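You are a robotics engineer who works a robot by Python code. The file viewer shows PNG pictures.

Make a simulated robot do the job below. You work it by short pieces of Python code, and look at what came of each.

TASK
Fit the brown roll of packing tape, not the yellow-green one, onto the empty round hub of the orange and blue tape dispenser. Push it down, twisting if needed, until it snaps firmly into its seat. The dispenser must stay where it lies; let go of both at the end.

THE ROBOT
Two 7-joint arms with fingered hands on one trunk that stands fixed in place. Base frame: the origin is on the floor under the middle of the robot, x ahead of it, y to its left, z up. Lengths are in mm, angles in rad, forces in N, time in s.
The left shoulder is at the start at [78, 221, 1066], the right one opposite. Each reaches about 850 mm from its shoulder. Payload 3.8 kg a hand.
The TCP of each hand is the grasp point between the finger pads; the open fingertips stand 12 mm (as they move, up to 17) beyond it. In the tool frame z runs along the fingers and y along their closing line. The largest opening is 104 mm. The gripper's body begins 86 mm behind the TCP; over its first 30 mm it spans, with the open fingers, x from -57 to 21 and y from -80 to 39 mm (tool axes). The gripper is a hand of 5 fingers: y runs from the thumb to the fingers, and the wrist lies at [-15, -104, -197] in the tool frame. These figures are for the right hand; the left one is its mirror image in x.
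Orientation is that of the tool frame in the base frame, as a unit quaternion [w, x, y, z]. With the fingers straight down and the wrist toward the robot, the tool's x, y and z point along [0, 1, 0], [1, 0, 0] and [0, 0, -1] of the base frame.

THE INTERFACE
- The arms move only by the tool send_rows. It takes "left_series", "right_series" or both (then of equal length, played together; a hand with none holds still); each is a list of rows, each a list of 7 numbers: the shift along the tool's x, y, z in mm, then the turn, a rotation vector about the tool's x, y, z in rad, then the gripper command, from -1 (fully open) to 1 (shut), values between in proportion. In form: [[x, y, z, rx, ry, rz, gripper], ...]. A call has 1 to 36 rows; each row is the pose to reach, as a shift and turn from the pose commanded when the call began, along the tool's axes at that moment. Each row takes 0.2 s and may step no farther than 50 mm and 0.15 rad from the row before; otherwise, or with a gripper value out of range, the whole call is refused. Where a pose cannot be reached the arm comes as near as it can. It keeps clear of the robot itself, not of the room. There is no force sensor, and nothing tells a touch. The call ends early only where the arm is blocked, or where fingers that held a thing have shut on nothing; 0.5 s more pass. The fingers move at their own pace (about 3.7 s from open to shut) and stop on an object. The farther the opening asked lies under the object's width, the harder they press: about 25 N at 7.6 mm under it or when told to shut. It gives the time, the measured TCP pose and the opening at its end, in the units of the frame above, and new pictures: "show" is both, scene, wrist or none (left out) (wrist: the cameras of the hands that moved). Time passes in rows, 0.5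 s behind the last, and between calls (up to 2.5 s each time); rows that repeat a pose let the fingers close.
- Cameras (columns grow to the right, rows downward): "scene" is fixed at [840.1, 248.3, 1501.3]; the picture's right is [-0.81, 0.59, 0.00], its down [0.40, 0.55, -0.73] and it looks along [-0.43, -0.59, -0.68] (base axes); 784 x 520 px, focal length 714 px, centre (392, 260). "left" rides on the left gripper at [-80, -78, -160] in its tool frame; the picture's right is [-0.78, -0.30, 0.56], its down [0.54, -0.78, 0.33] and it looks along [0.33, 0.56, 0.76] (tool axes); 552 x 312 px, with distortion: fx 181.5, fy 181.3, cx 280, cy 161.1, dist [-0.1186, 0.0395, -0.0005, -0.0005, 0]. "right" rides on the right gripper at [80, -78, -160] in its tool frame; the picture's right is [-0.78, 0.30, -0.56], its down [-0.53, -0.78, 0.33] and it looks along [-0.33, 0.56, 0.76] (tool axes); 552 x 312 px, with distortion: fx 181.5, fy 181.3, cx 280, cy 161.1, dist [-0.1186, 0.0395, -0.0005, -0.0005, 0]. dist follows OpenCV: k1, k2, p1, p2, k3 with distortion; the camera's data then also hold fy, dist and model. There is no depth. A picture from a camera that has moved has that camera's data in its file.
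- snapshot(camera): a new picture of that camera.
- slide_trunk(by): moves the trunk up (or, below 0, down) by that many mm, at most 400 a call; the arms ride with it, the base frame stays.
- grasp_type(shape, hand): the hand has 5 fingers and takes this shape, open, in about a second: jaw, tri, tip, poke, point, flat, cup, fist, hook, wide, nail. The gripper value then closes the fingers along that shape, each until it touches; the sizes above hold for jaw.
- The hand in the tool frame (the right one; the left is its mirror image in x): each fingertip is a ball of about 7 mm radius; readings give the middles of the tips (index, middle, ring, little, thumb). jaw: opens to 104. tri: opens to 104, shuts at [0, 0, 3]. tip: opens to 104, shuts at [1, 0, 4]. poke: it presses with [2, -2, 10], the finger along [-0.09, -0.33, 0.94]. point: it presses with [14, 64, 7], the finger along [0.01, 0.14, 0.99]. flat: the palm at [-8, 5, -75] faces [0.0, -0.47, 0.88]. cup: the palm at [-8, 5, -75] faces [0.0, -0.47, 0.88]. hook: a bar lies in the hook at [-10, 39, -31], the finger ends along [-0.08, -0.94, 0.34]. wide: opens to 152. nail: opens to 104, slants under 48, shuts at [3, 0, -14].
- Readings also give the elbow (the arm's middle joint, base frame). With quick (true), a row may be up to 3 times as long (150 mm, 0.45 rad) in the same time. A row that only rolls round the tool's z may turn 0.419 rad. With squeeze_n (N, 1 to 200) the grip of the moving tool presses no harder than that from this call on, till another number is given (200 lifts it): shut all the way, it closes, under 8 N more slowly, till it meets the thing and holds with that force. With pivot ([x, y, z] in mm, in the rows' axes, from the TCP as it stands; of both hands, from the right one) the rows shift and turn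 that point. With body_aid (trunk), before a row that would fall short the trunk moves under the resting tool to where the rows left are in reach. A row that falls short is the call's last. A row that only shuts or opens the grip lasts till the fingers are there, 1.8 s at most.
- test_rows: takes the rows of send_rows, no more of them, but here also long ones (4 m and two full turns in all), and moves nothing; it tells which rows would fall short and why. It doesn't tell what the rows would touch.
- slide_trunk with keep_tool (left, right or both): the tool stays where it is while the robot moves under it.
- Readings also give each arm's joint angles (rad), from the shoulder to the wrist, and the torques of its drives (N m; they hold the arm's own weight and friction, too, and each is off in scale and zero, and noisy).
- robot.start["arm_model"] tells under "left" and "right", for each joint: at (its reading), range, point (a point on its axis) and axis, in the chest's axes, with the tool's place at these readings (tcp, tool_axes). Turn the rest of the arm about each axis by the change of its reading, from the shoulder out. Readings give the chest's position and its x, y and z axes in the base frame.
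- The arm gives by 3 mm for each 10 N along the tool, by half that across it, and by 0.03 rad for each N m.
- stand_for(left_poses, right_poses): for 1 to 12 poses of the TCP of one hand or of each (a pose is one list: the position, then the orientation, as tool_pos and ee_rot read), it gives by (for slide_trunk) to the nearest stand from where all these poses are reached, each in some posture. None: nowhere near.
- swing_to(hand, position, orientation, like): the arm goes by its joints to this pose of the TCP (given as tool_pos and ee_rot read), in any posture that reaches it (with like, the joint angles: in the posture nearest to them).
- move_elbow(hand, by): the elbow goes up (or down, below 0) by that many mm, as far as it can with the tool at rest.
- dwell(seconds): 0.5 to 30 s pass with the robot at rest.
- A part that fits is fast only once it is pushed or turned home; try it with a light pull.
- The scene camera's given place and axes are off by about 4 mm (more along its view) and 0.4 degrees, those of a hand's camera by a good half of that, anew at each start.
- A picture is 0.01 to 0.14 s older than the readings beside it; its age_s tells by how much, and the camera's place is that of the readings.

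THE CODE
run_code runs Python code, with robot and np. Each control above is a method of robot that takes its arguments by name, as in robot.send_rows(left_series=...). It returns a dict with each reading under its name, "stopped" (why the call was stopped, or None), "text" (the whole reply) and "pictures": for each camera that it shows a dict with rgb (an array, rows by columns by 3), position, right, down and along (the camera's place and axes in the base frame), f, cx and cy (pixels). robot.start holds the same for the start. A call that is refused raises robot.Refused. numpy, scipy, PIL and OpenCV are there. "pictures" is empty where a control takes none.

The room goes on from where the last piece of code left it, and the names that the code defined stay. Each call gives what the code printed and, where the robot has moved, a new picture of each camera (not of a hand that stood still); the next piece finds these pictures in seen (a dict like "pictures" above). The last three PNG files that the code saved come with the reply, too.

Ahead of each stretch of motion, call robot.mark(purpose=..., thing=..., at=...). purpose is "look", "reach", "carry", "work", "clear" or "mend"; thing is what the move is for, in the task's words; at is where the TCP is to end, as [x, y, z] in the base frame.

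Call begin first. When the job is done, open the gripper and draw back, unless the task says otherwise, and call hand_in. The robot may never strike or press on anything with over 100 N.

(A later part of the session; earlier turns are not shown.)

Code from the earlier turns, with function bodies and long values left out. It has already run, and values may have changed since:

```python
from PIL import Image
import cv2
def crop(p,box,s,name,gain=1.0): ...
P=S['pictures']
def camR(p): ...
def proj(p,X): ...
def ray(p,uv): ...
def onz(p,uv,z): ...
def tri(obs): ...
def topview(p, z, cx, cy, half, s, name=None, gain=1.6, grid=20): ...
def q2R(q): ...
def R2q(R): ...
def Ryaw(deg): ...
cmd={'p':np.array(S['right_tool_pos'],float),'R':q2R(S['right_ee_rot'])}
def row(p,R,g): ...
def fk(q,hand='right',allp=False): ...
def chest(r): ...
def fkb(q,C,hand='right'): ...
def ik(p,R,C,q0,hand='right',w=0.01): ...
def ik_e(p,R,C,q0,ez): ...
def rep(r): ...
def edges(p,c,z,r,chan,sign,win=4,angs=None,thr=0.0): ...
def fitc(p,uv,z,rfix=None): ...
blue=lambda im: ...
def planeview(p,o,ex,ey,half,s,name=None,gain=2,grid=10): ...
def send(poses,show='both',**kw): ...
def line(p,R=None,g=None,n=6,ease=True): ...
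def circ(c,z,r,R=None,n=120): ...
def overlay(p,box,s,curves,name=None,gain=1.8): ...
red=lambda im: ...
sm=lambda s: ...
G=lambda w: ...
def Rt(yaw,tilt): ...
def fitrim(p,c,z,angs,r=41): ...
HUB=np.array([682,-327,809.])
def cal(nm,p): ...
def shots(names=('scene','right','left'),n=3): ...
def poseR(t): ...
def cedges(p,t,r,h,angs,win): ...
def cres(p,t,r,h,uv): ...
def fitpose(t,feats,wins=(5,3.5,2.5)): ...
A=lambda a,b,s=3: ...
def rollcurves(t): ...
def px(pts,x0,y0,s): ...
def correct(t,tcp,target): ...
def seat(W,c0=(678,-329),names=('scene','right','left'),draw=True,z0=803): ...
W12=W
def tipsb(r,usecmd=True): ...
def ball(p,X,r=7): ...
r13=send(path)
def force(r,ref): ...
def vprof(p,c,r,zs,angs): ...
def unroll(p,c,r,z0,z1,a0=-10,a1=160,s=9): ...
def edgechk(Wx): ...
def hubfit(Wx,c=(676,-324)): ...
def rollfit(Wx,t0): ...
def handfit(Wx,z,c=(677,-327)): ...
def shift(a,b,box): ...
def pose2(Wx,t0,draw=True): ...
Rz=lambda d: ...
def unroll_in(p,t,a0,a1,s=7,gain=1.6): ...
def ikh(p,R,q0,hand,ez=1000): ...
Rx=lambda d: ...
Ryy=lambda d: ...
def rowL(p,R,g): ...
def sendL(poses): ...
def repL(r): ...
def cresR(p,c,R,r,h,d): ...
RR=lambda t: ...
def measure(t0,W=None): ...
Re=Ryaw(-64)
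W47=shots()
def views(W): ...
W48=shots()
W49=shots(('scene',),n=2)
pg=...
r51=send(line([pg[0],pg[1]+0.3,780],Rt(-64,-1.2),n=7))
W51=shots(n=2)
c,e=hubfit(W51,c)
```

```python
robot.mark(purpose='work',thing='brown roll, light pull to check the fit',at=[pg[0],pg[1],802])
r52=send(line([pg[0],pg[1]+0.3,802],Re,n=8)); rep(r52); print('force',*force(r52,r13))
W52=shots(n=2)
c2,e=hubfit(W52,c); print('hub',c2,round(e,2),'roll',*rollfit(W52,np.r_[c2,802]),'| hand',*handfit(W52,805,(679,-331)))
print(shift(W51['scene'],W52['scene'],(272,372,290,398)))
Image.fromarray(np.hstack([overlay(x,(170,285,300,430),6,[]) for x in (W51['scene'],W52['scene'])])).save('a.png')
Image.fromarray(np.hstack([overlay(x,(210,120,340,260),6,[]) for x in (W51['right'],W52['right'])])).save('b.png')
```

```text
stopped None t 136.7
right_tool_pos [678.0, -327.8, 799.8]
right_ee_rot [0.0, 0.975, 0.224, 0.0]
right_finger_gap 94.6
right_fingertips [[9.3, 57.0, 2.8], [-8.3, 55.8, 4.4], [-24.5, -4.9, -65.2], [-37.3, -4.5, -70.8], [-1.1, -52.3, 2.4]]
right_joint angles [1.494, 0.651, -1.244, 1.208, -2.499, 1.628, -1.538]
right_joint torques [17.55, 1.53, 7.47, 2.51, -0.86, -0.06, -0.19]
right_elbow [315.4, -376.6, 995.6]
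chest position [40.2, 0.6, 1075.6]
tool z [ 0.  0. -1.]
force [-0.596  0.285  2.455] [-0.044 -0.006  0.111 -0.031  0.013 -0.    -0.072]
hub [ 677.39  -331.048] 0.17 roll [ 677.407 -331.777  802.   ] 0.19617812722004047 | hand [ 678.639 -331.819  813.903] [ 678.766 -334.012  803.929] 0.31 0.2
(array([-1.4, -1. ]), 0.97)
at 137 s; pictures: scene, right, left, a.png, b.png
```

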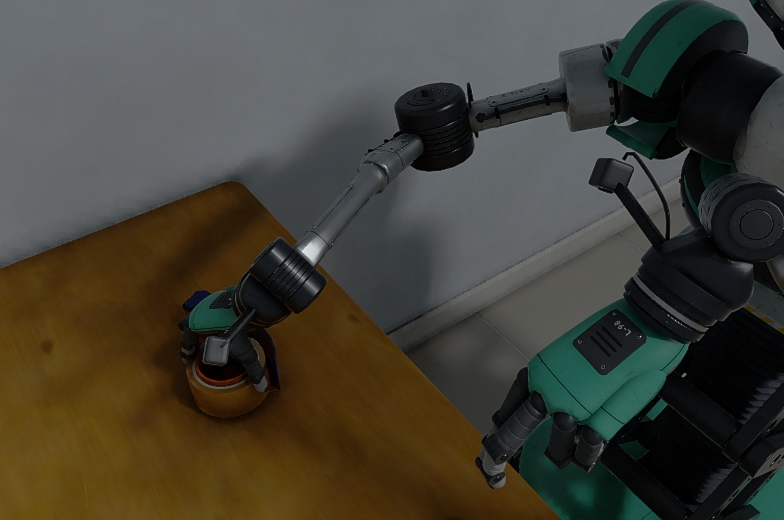

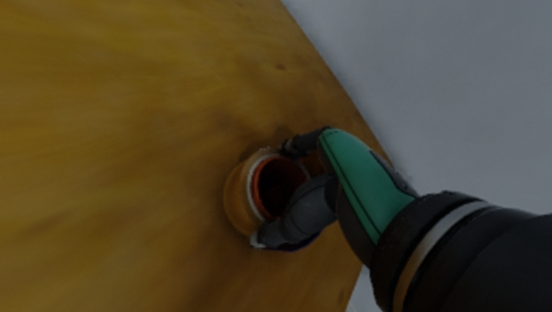

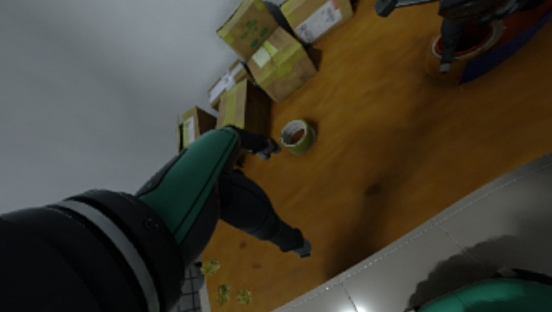

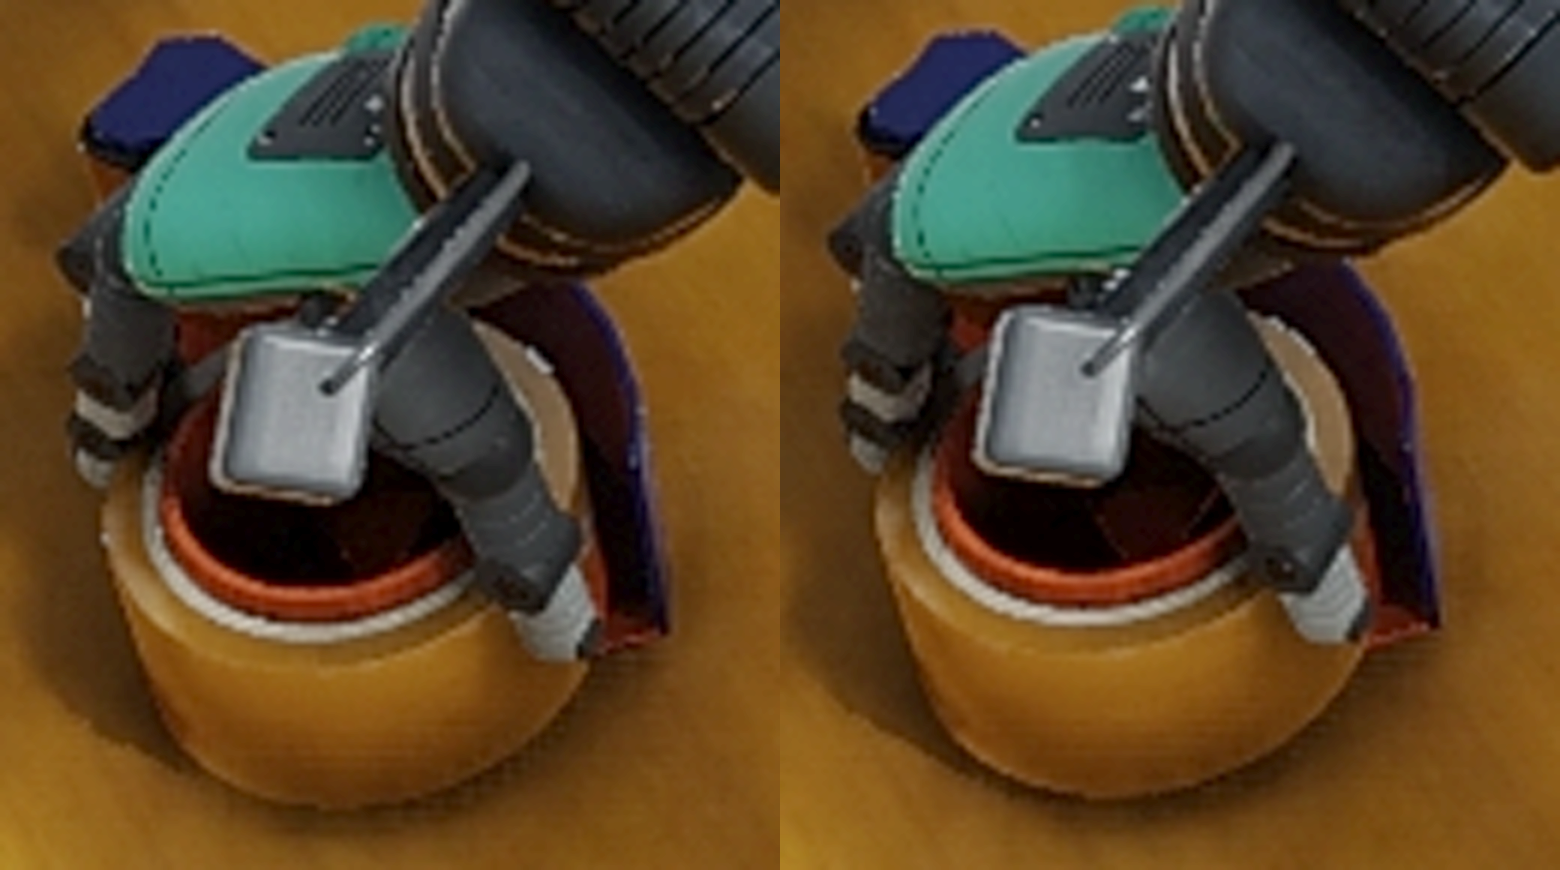

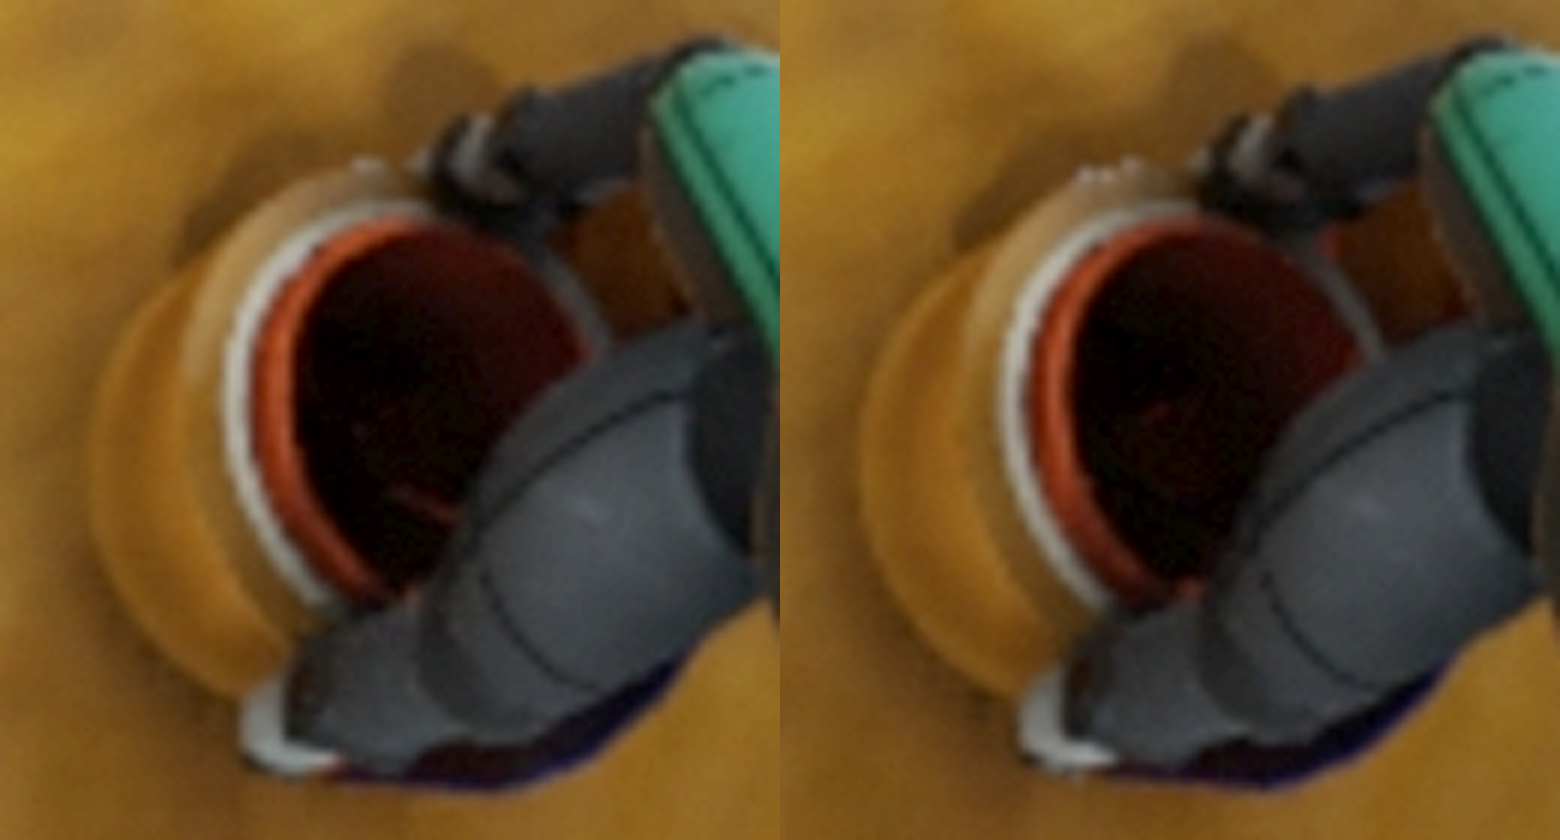

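```python
robot.mark(purpose='work',thing='brown roll and dispenser, set back down',at=[pg[0],pg[1],794])
r53=send(line([pg[0],pg[1]+0.3,794],Re,n=4),show=None); print(r53['right_tool_pos'],force(r53,r13)[0])
pe=np.array([585,-345,960.]); robot.mark(purpose='clear',thing='brown roll and dispenser',at=pe.tolist())
p0=cmd['p'].copy(); path=[(p0,Re,-1.0)]; n=16
for i in range(1,n+1):
    sl=sm((i-5)/(n-5)); path.append((np.r_[p0[:2]+(pe[:2]-p0[:2])*sl,p0[2]+(pe[2]-p0[2])*sm(i/n)],Ryaw(-64+44*sl),-1.0))
tt=robot.test_rows(right_series=[row(*x) for x in path]); print(tt['text'])
if 'every row' in tt['text']:
    r54=send(path); rep(r54)
W54=shots(n=2)
p=W54['scene']; c=(678,-327)
for it in range(3):
    uv=edges(p,c,809,33,red,1,win=3); h,e=fitc(p,uv,809); c=h[:2]
print('hub',h,'start',HUB,'roll',rollfit(W54,np.r_[c,801]))
print('head',shift(P['scene'],p,(178,290,222,310)))
Image.fromarray(np.hstack([overlay(x,(160,280,300,435),6,[],gain=2) for x in (P['scene'],p)])).save('a.png')
Image.fromarray(cv2.resize(W54['left']['rgb'],None,fx=2,fy=2)).save('b.png')
```

```text
[678.4, -328.0, 797.3] [ 1.417 -0.026 -6.154]
every row is in reach
right fingertips at the last pose, as now bent (base frame): [[641.0, -356.0, 954.0], [634.0, -373.0, 953.0], [572.0, -366.0, 1022.0], [567.0, -377.0, 1028.0], [536.0, -328.0, 954.0]]
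stopped None t 142.7
right_tool_pos [585.9, -344.6, 958.9]
right_ee_rot [0.004, 0.82, 0.573, -0.001]
right_finger_gap 102.9
right_fingertips [[8.4, 57.1, 2.6], [-9.2, 59.1, 3.6], [-24.0, -7.1, -56.2], [-37.5, -9.9, -62.2], [0.0, -60.4, 1.4]]
right_joint angles [1.606, 1.183, -1.066, 1.834, -2.1, 1.508, -2.232]
right_joint torques [11.03, 2.33, 8.02, 1.19, -0.49, -0.47, -0.1]
right_elbow [211.4, -482.8, 1051.4]
chest position [39.4, -0.4, 1074.3]
tool z [ 0.003 -0.008 -1.   ]
hub [ 676.821 -326.733   33.085] start [ 682. -327.  809.] roll (array([ 676.449, -328.229,  801.   ]), np.float64(0.12928522833319178))
head (array([ 3.4, -1.4]), 0.99)
at 143 s; pictures: scene, right, a.png, b.png
```

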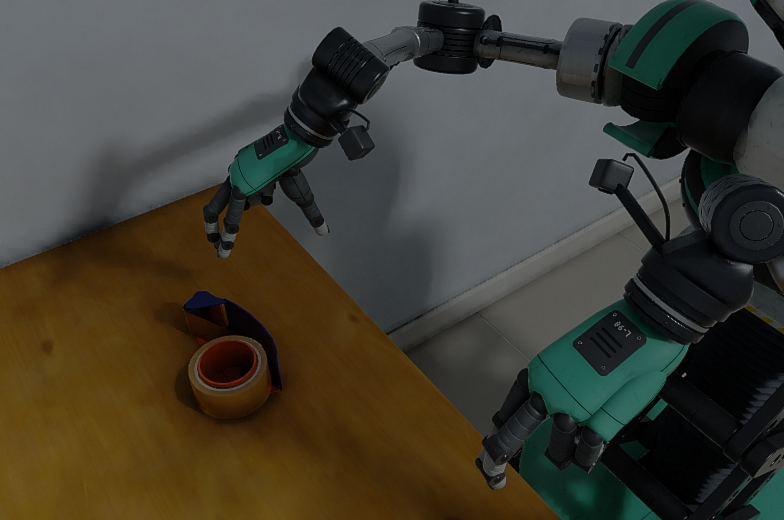

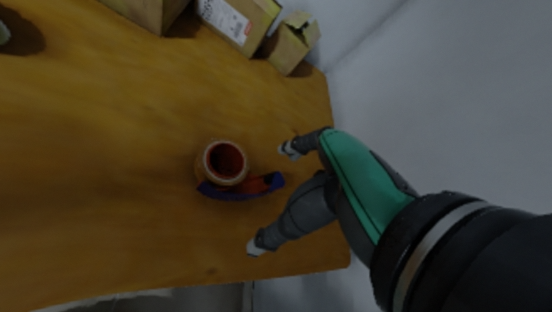

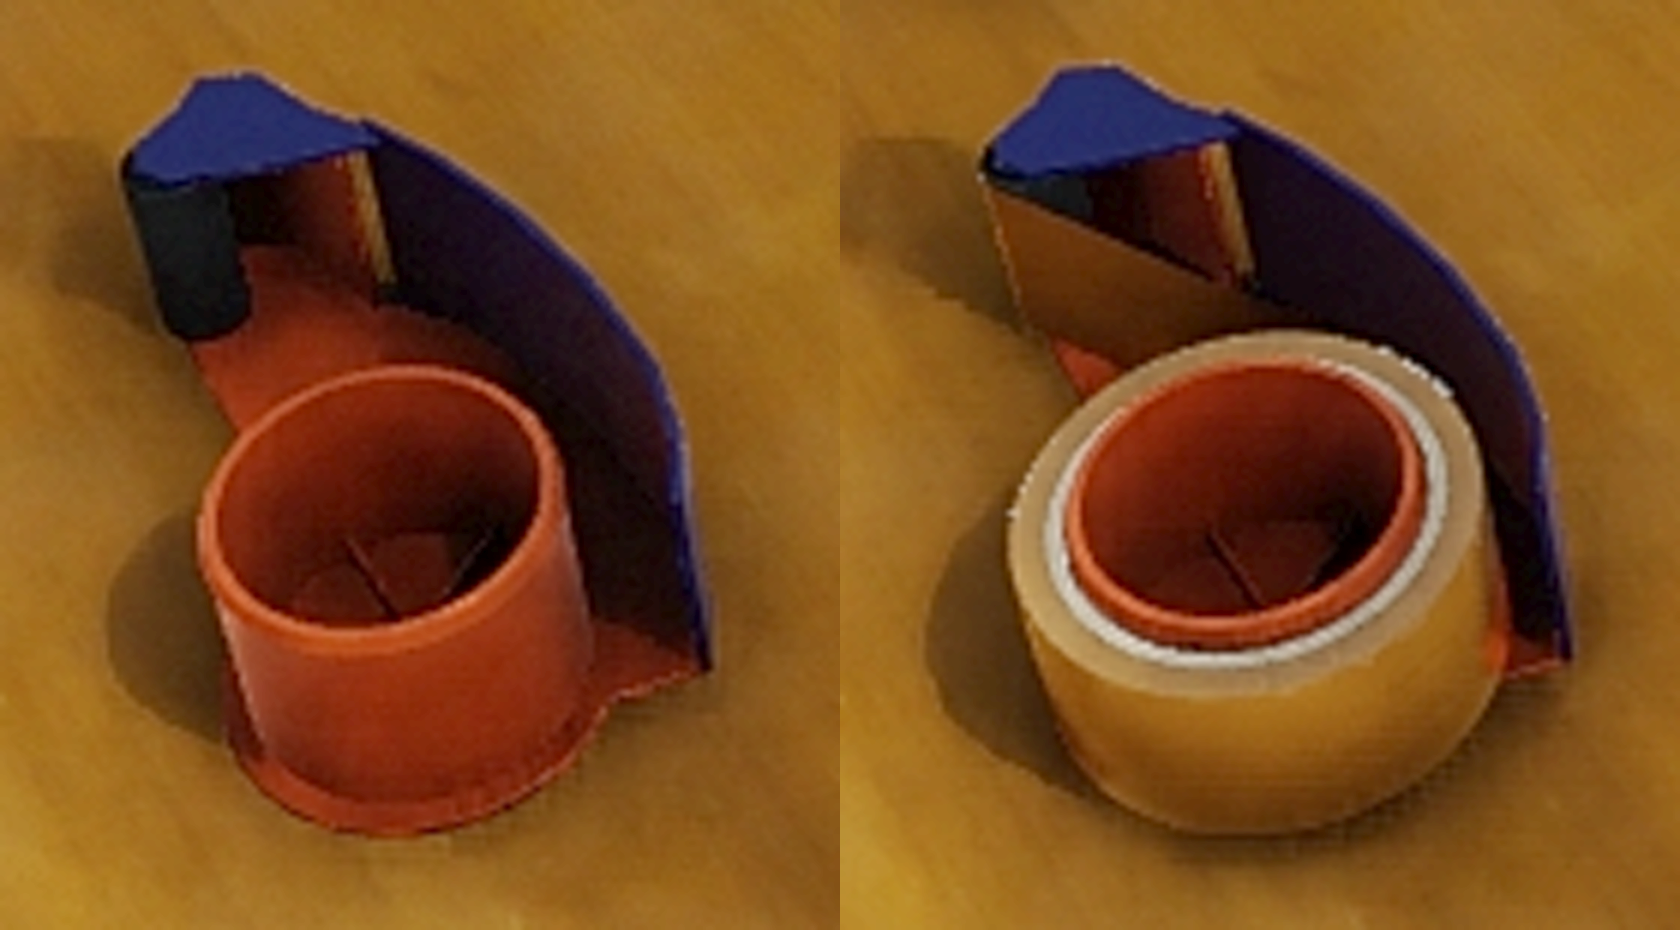

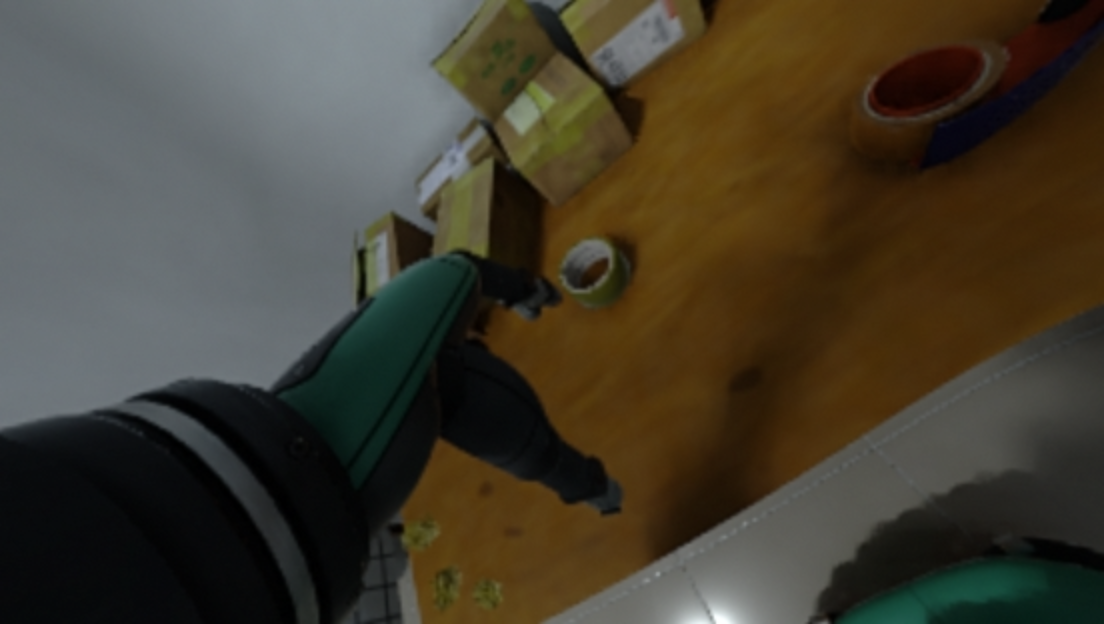

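Request:
hand_in()

```text
Handed in.
```

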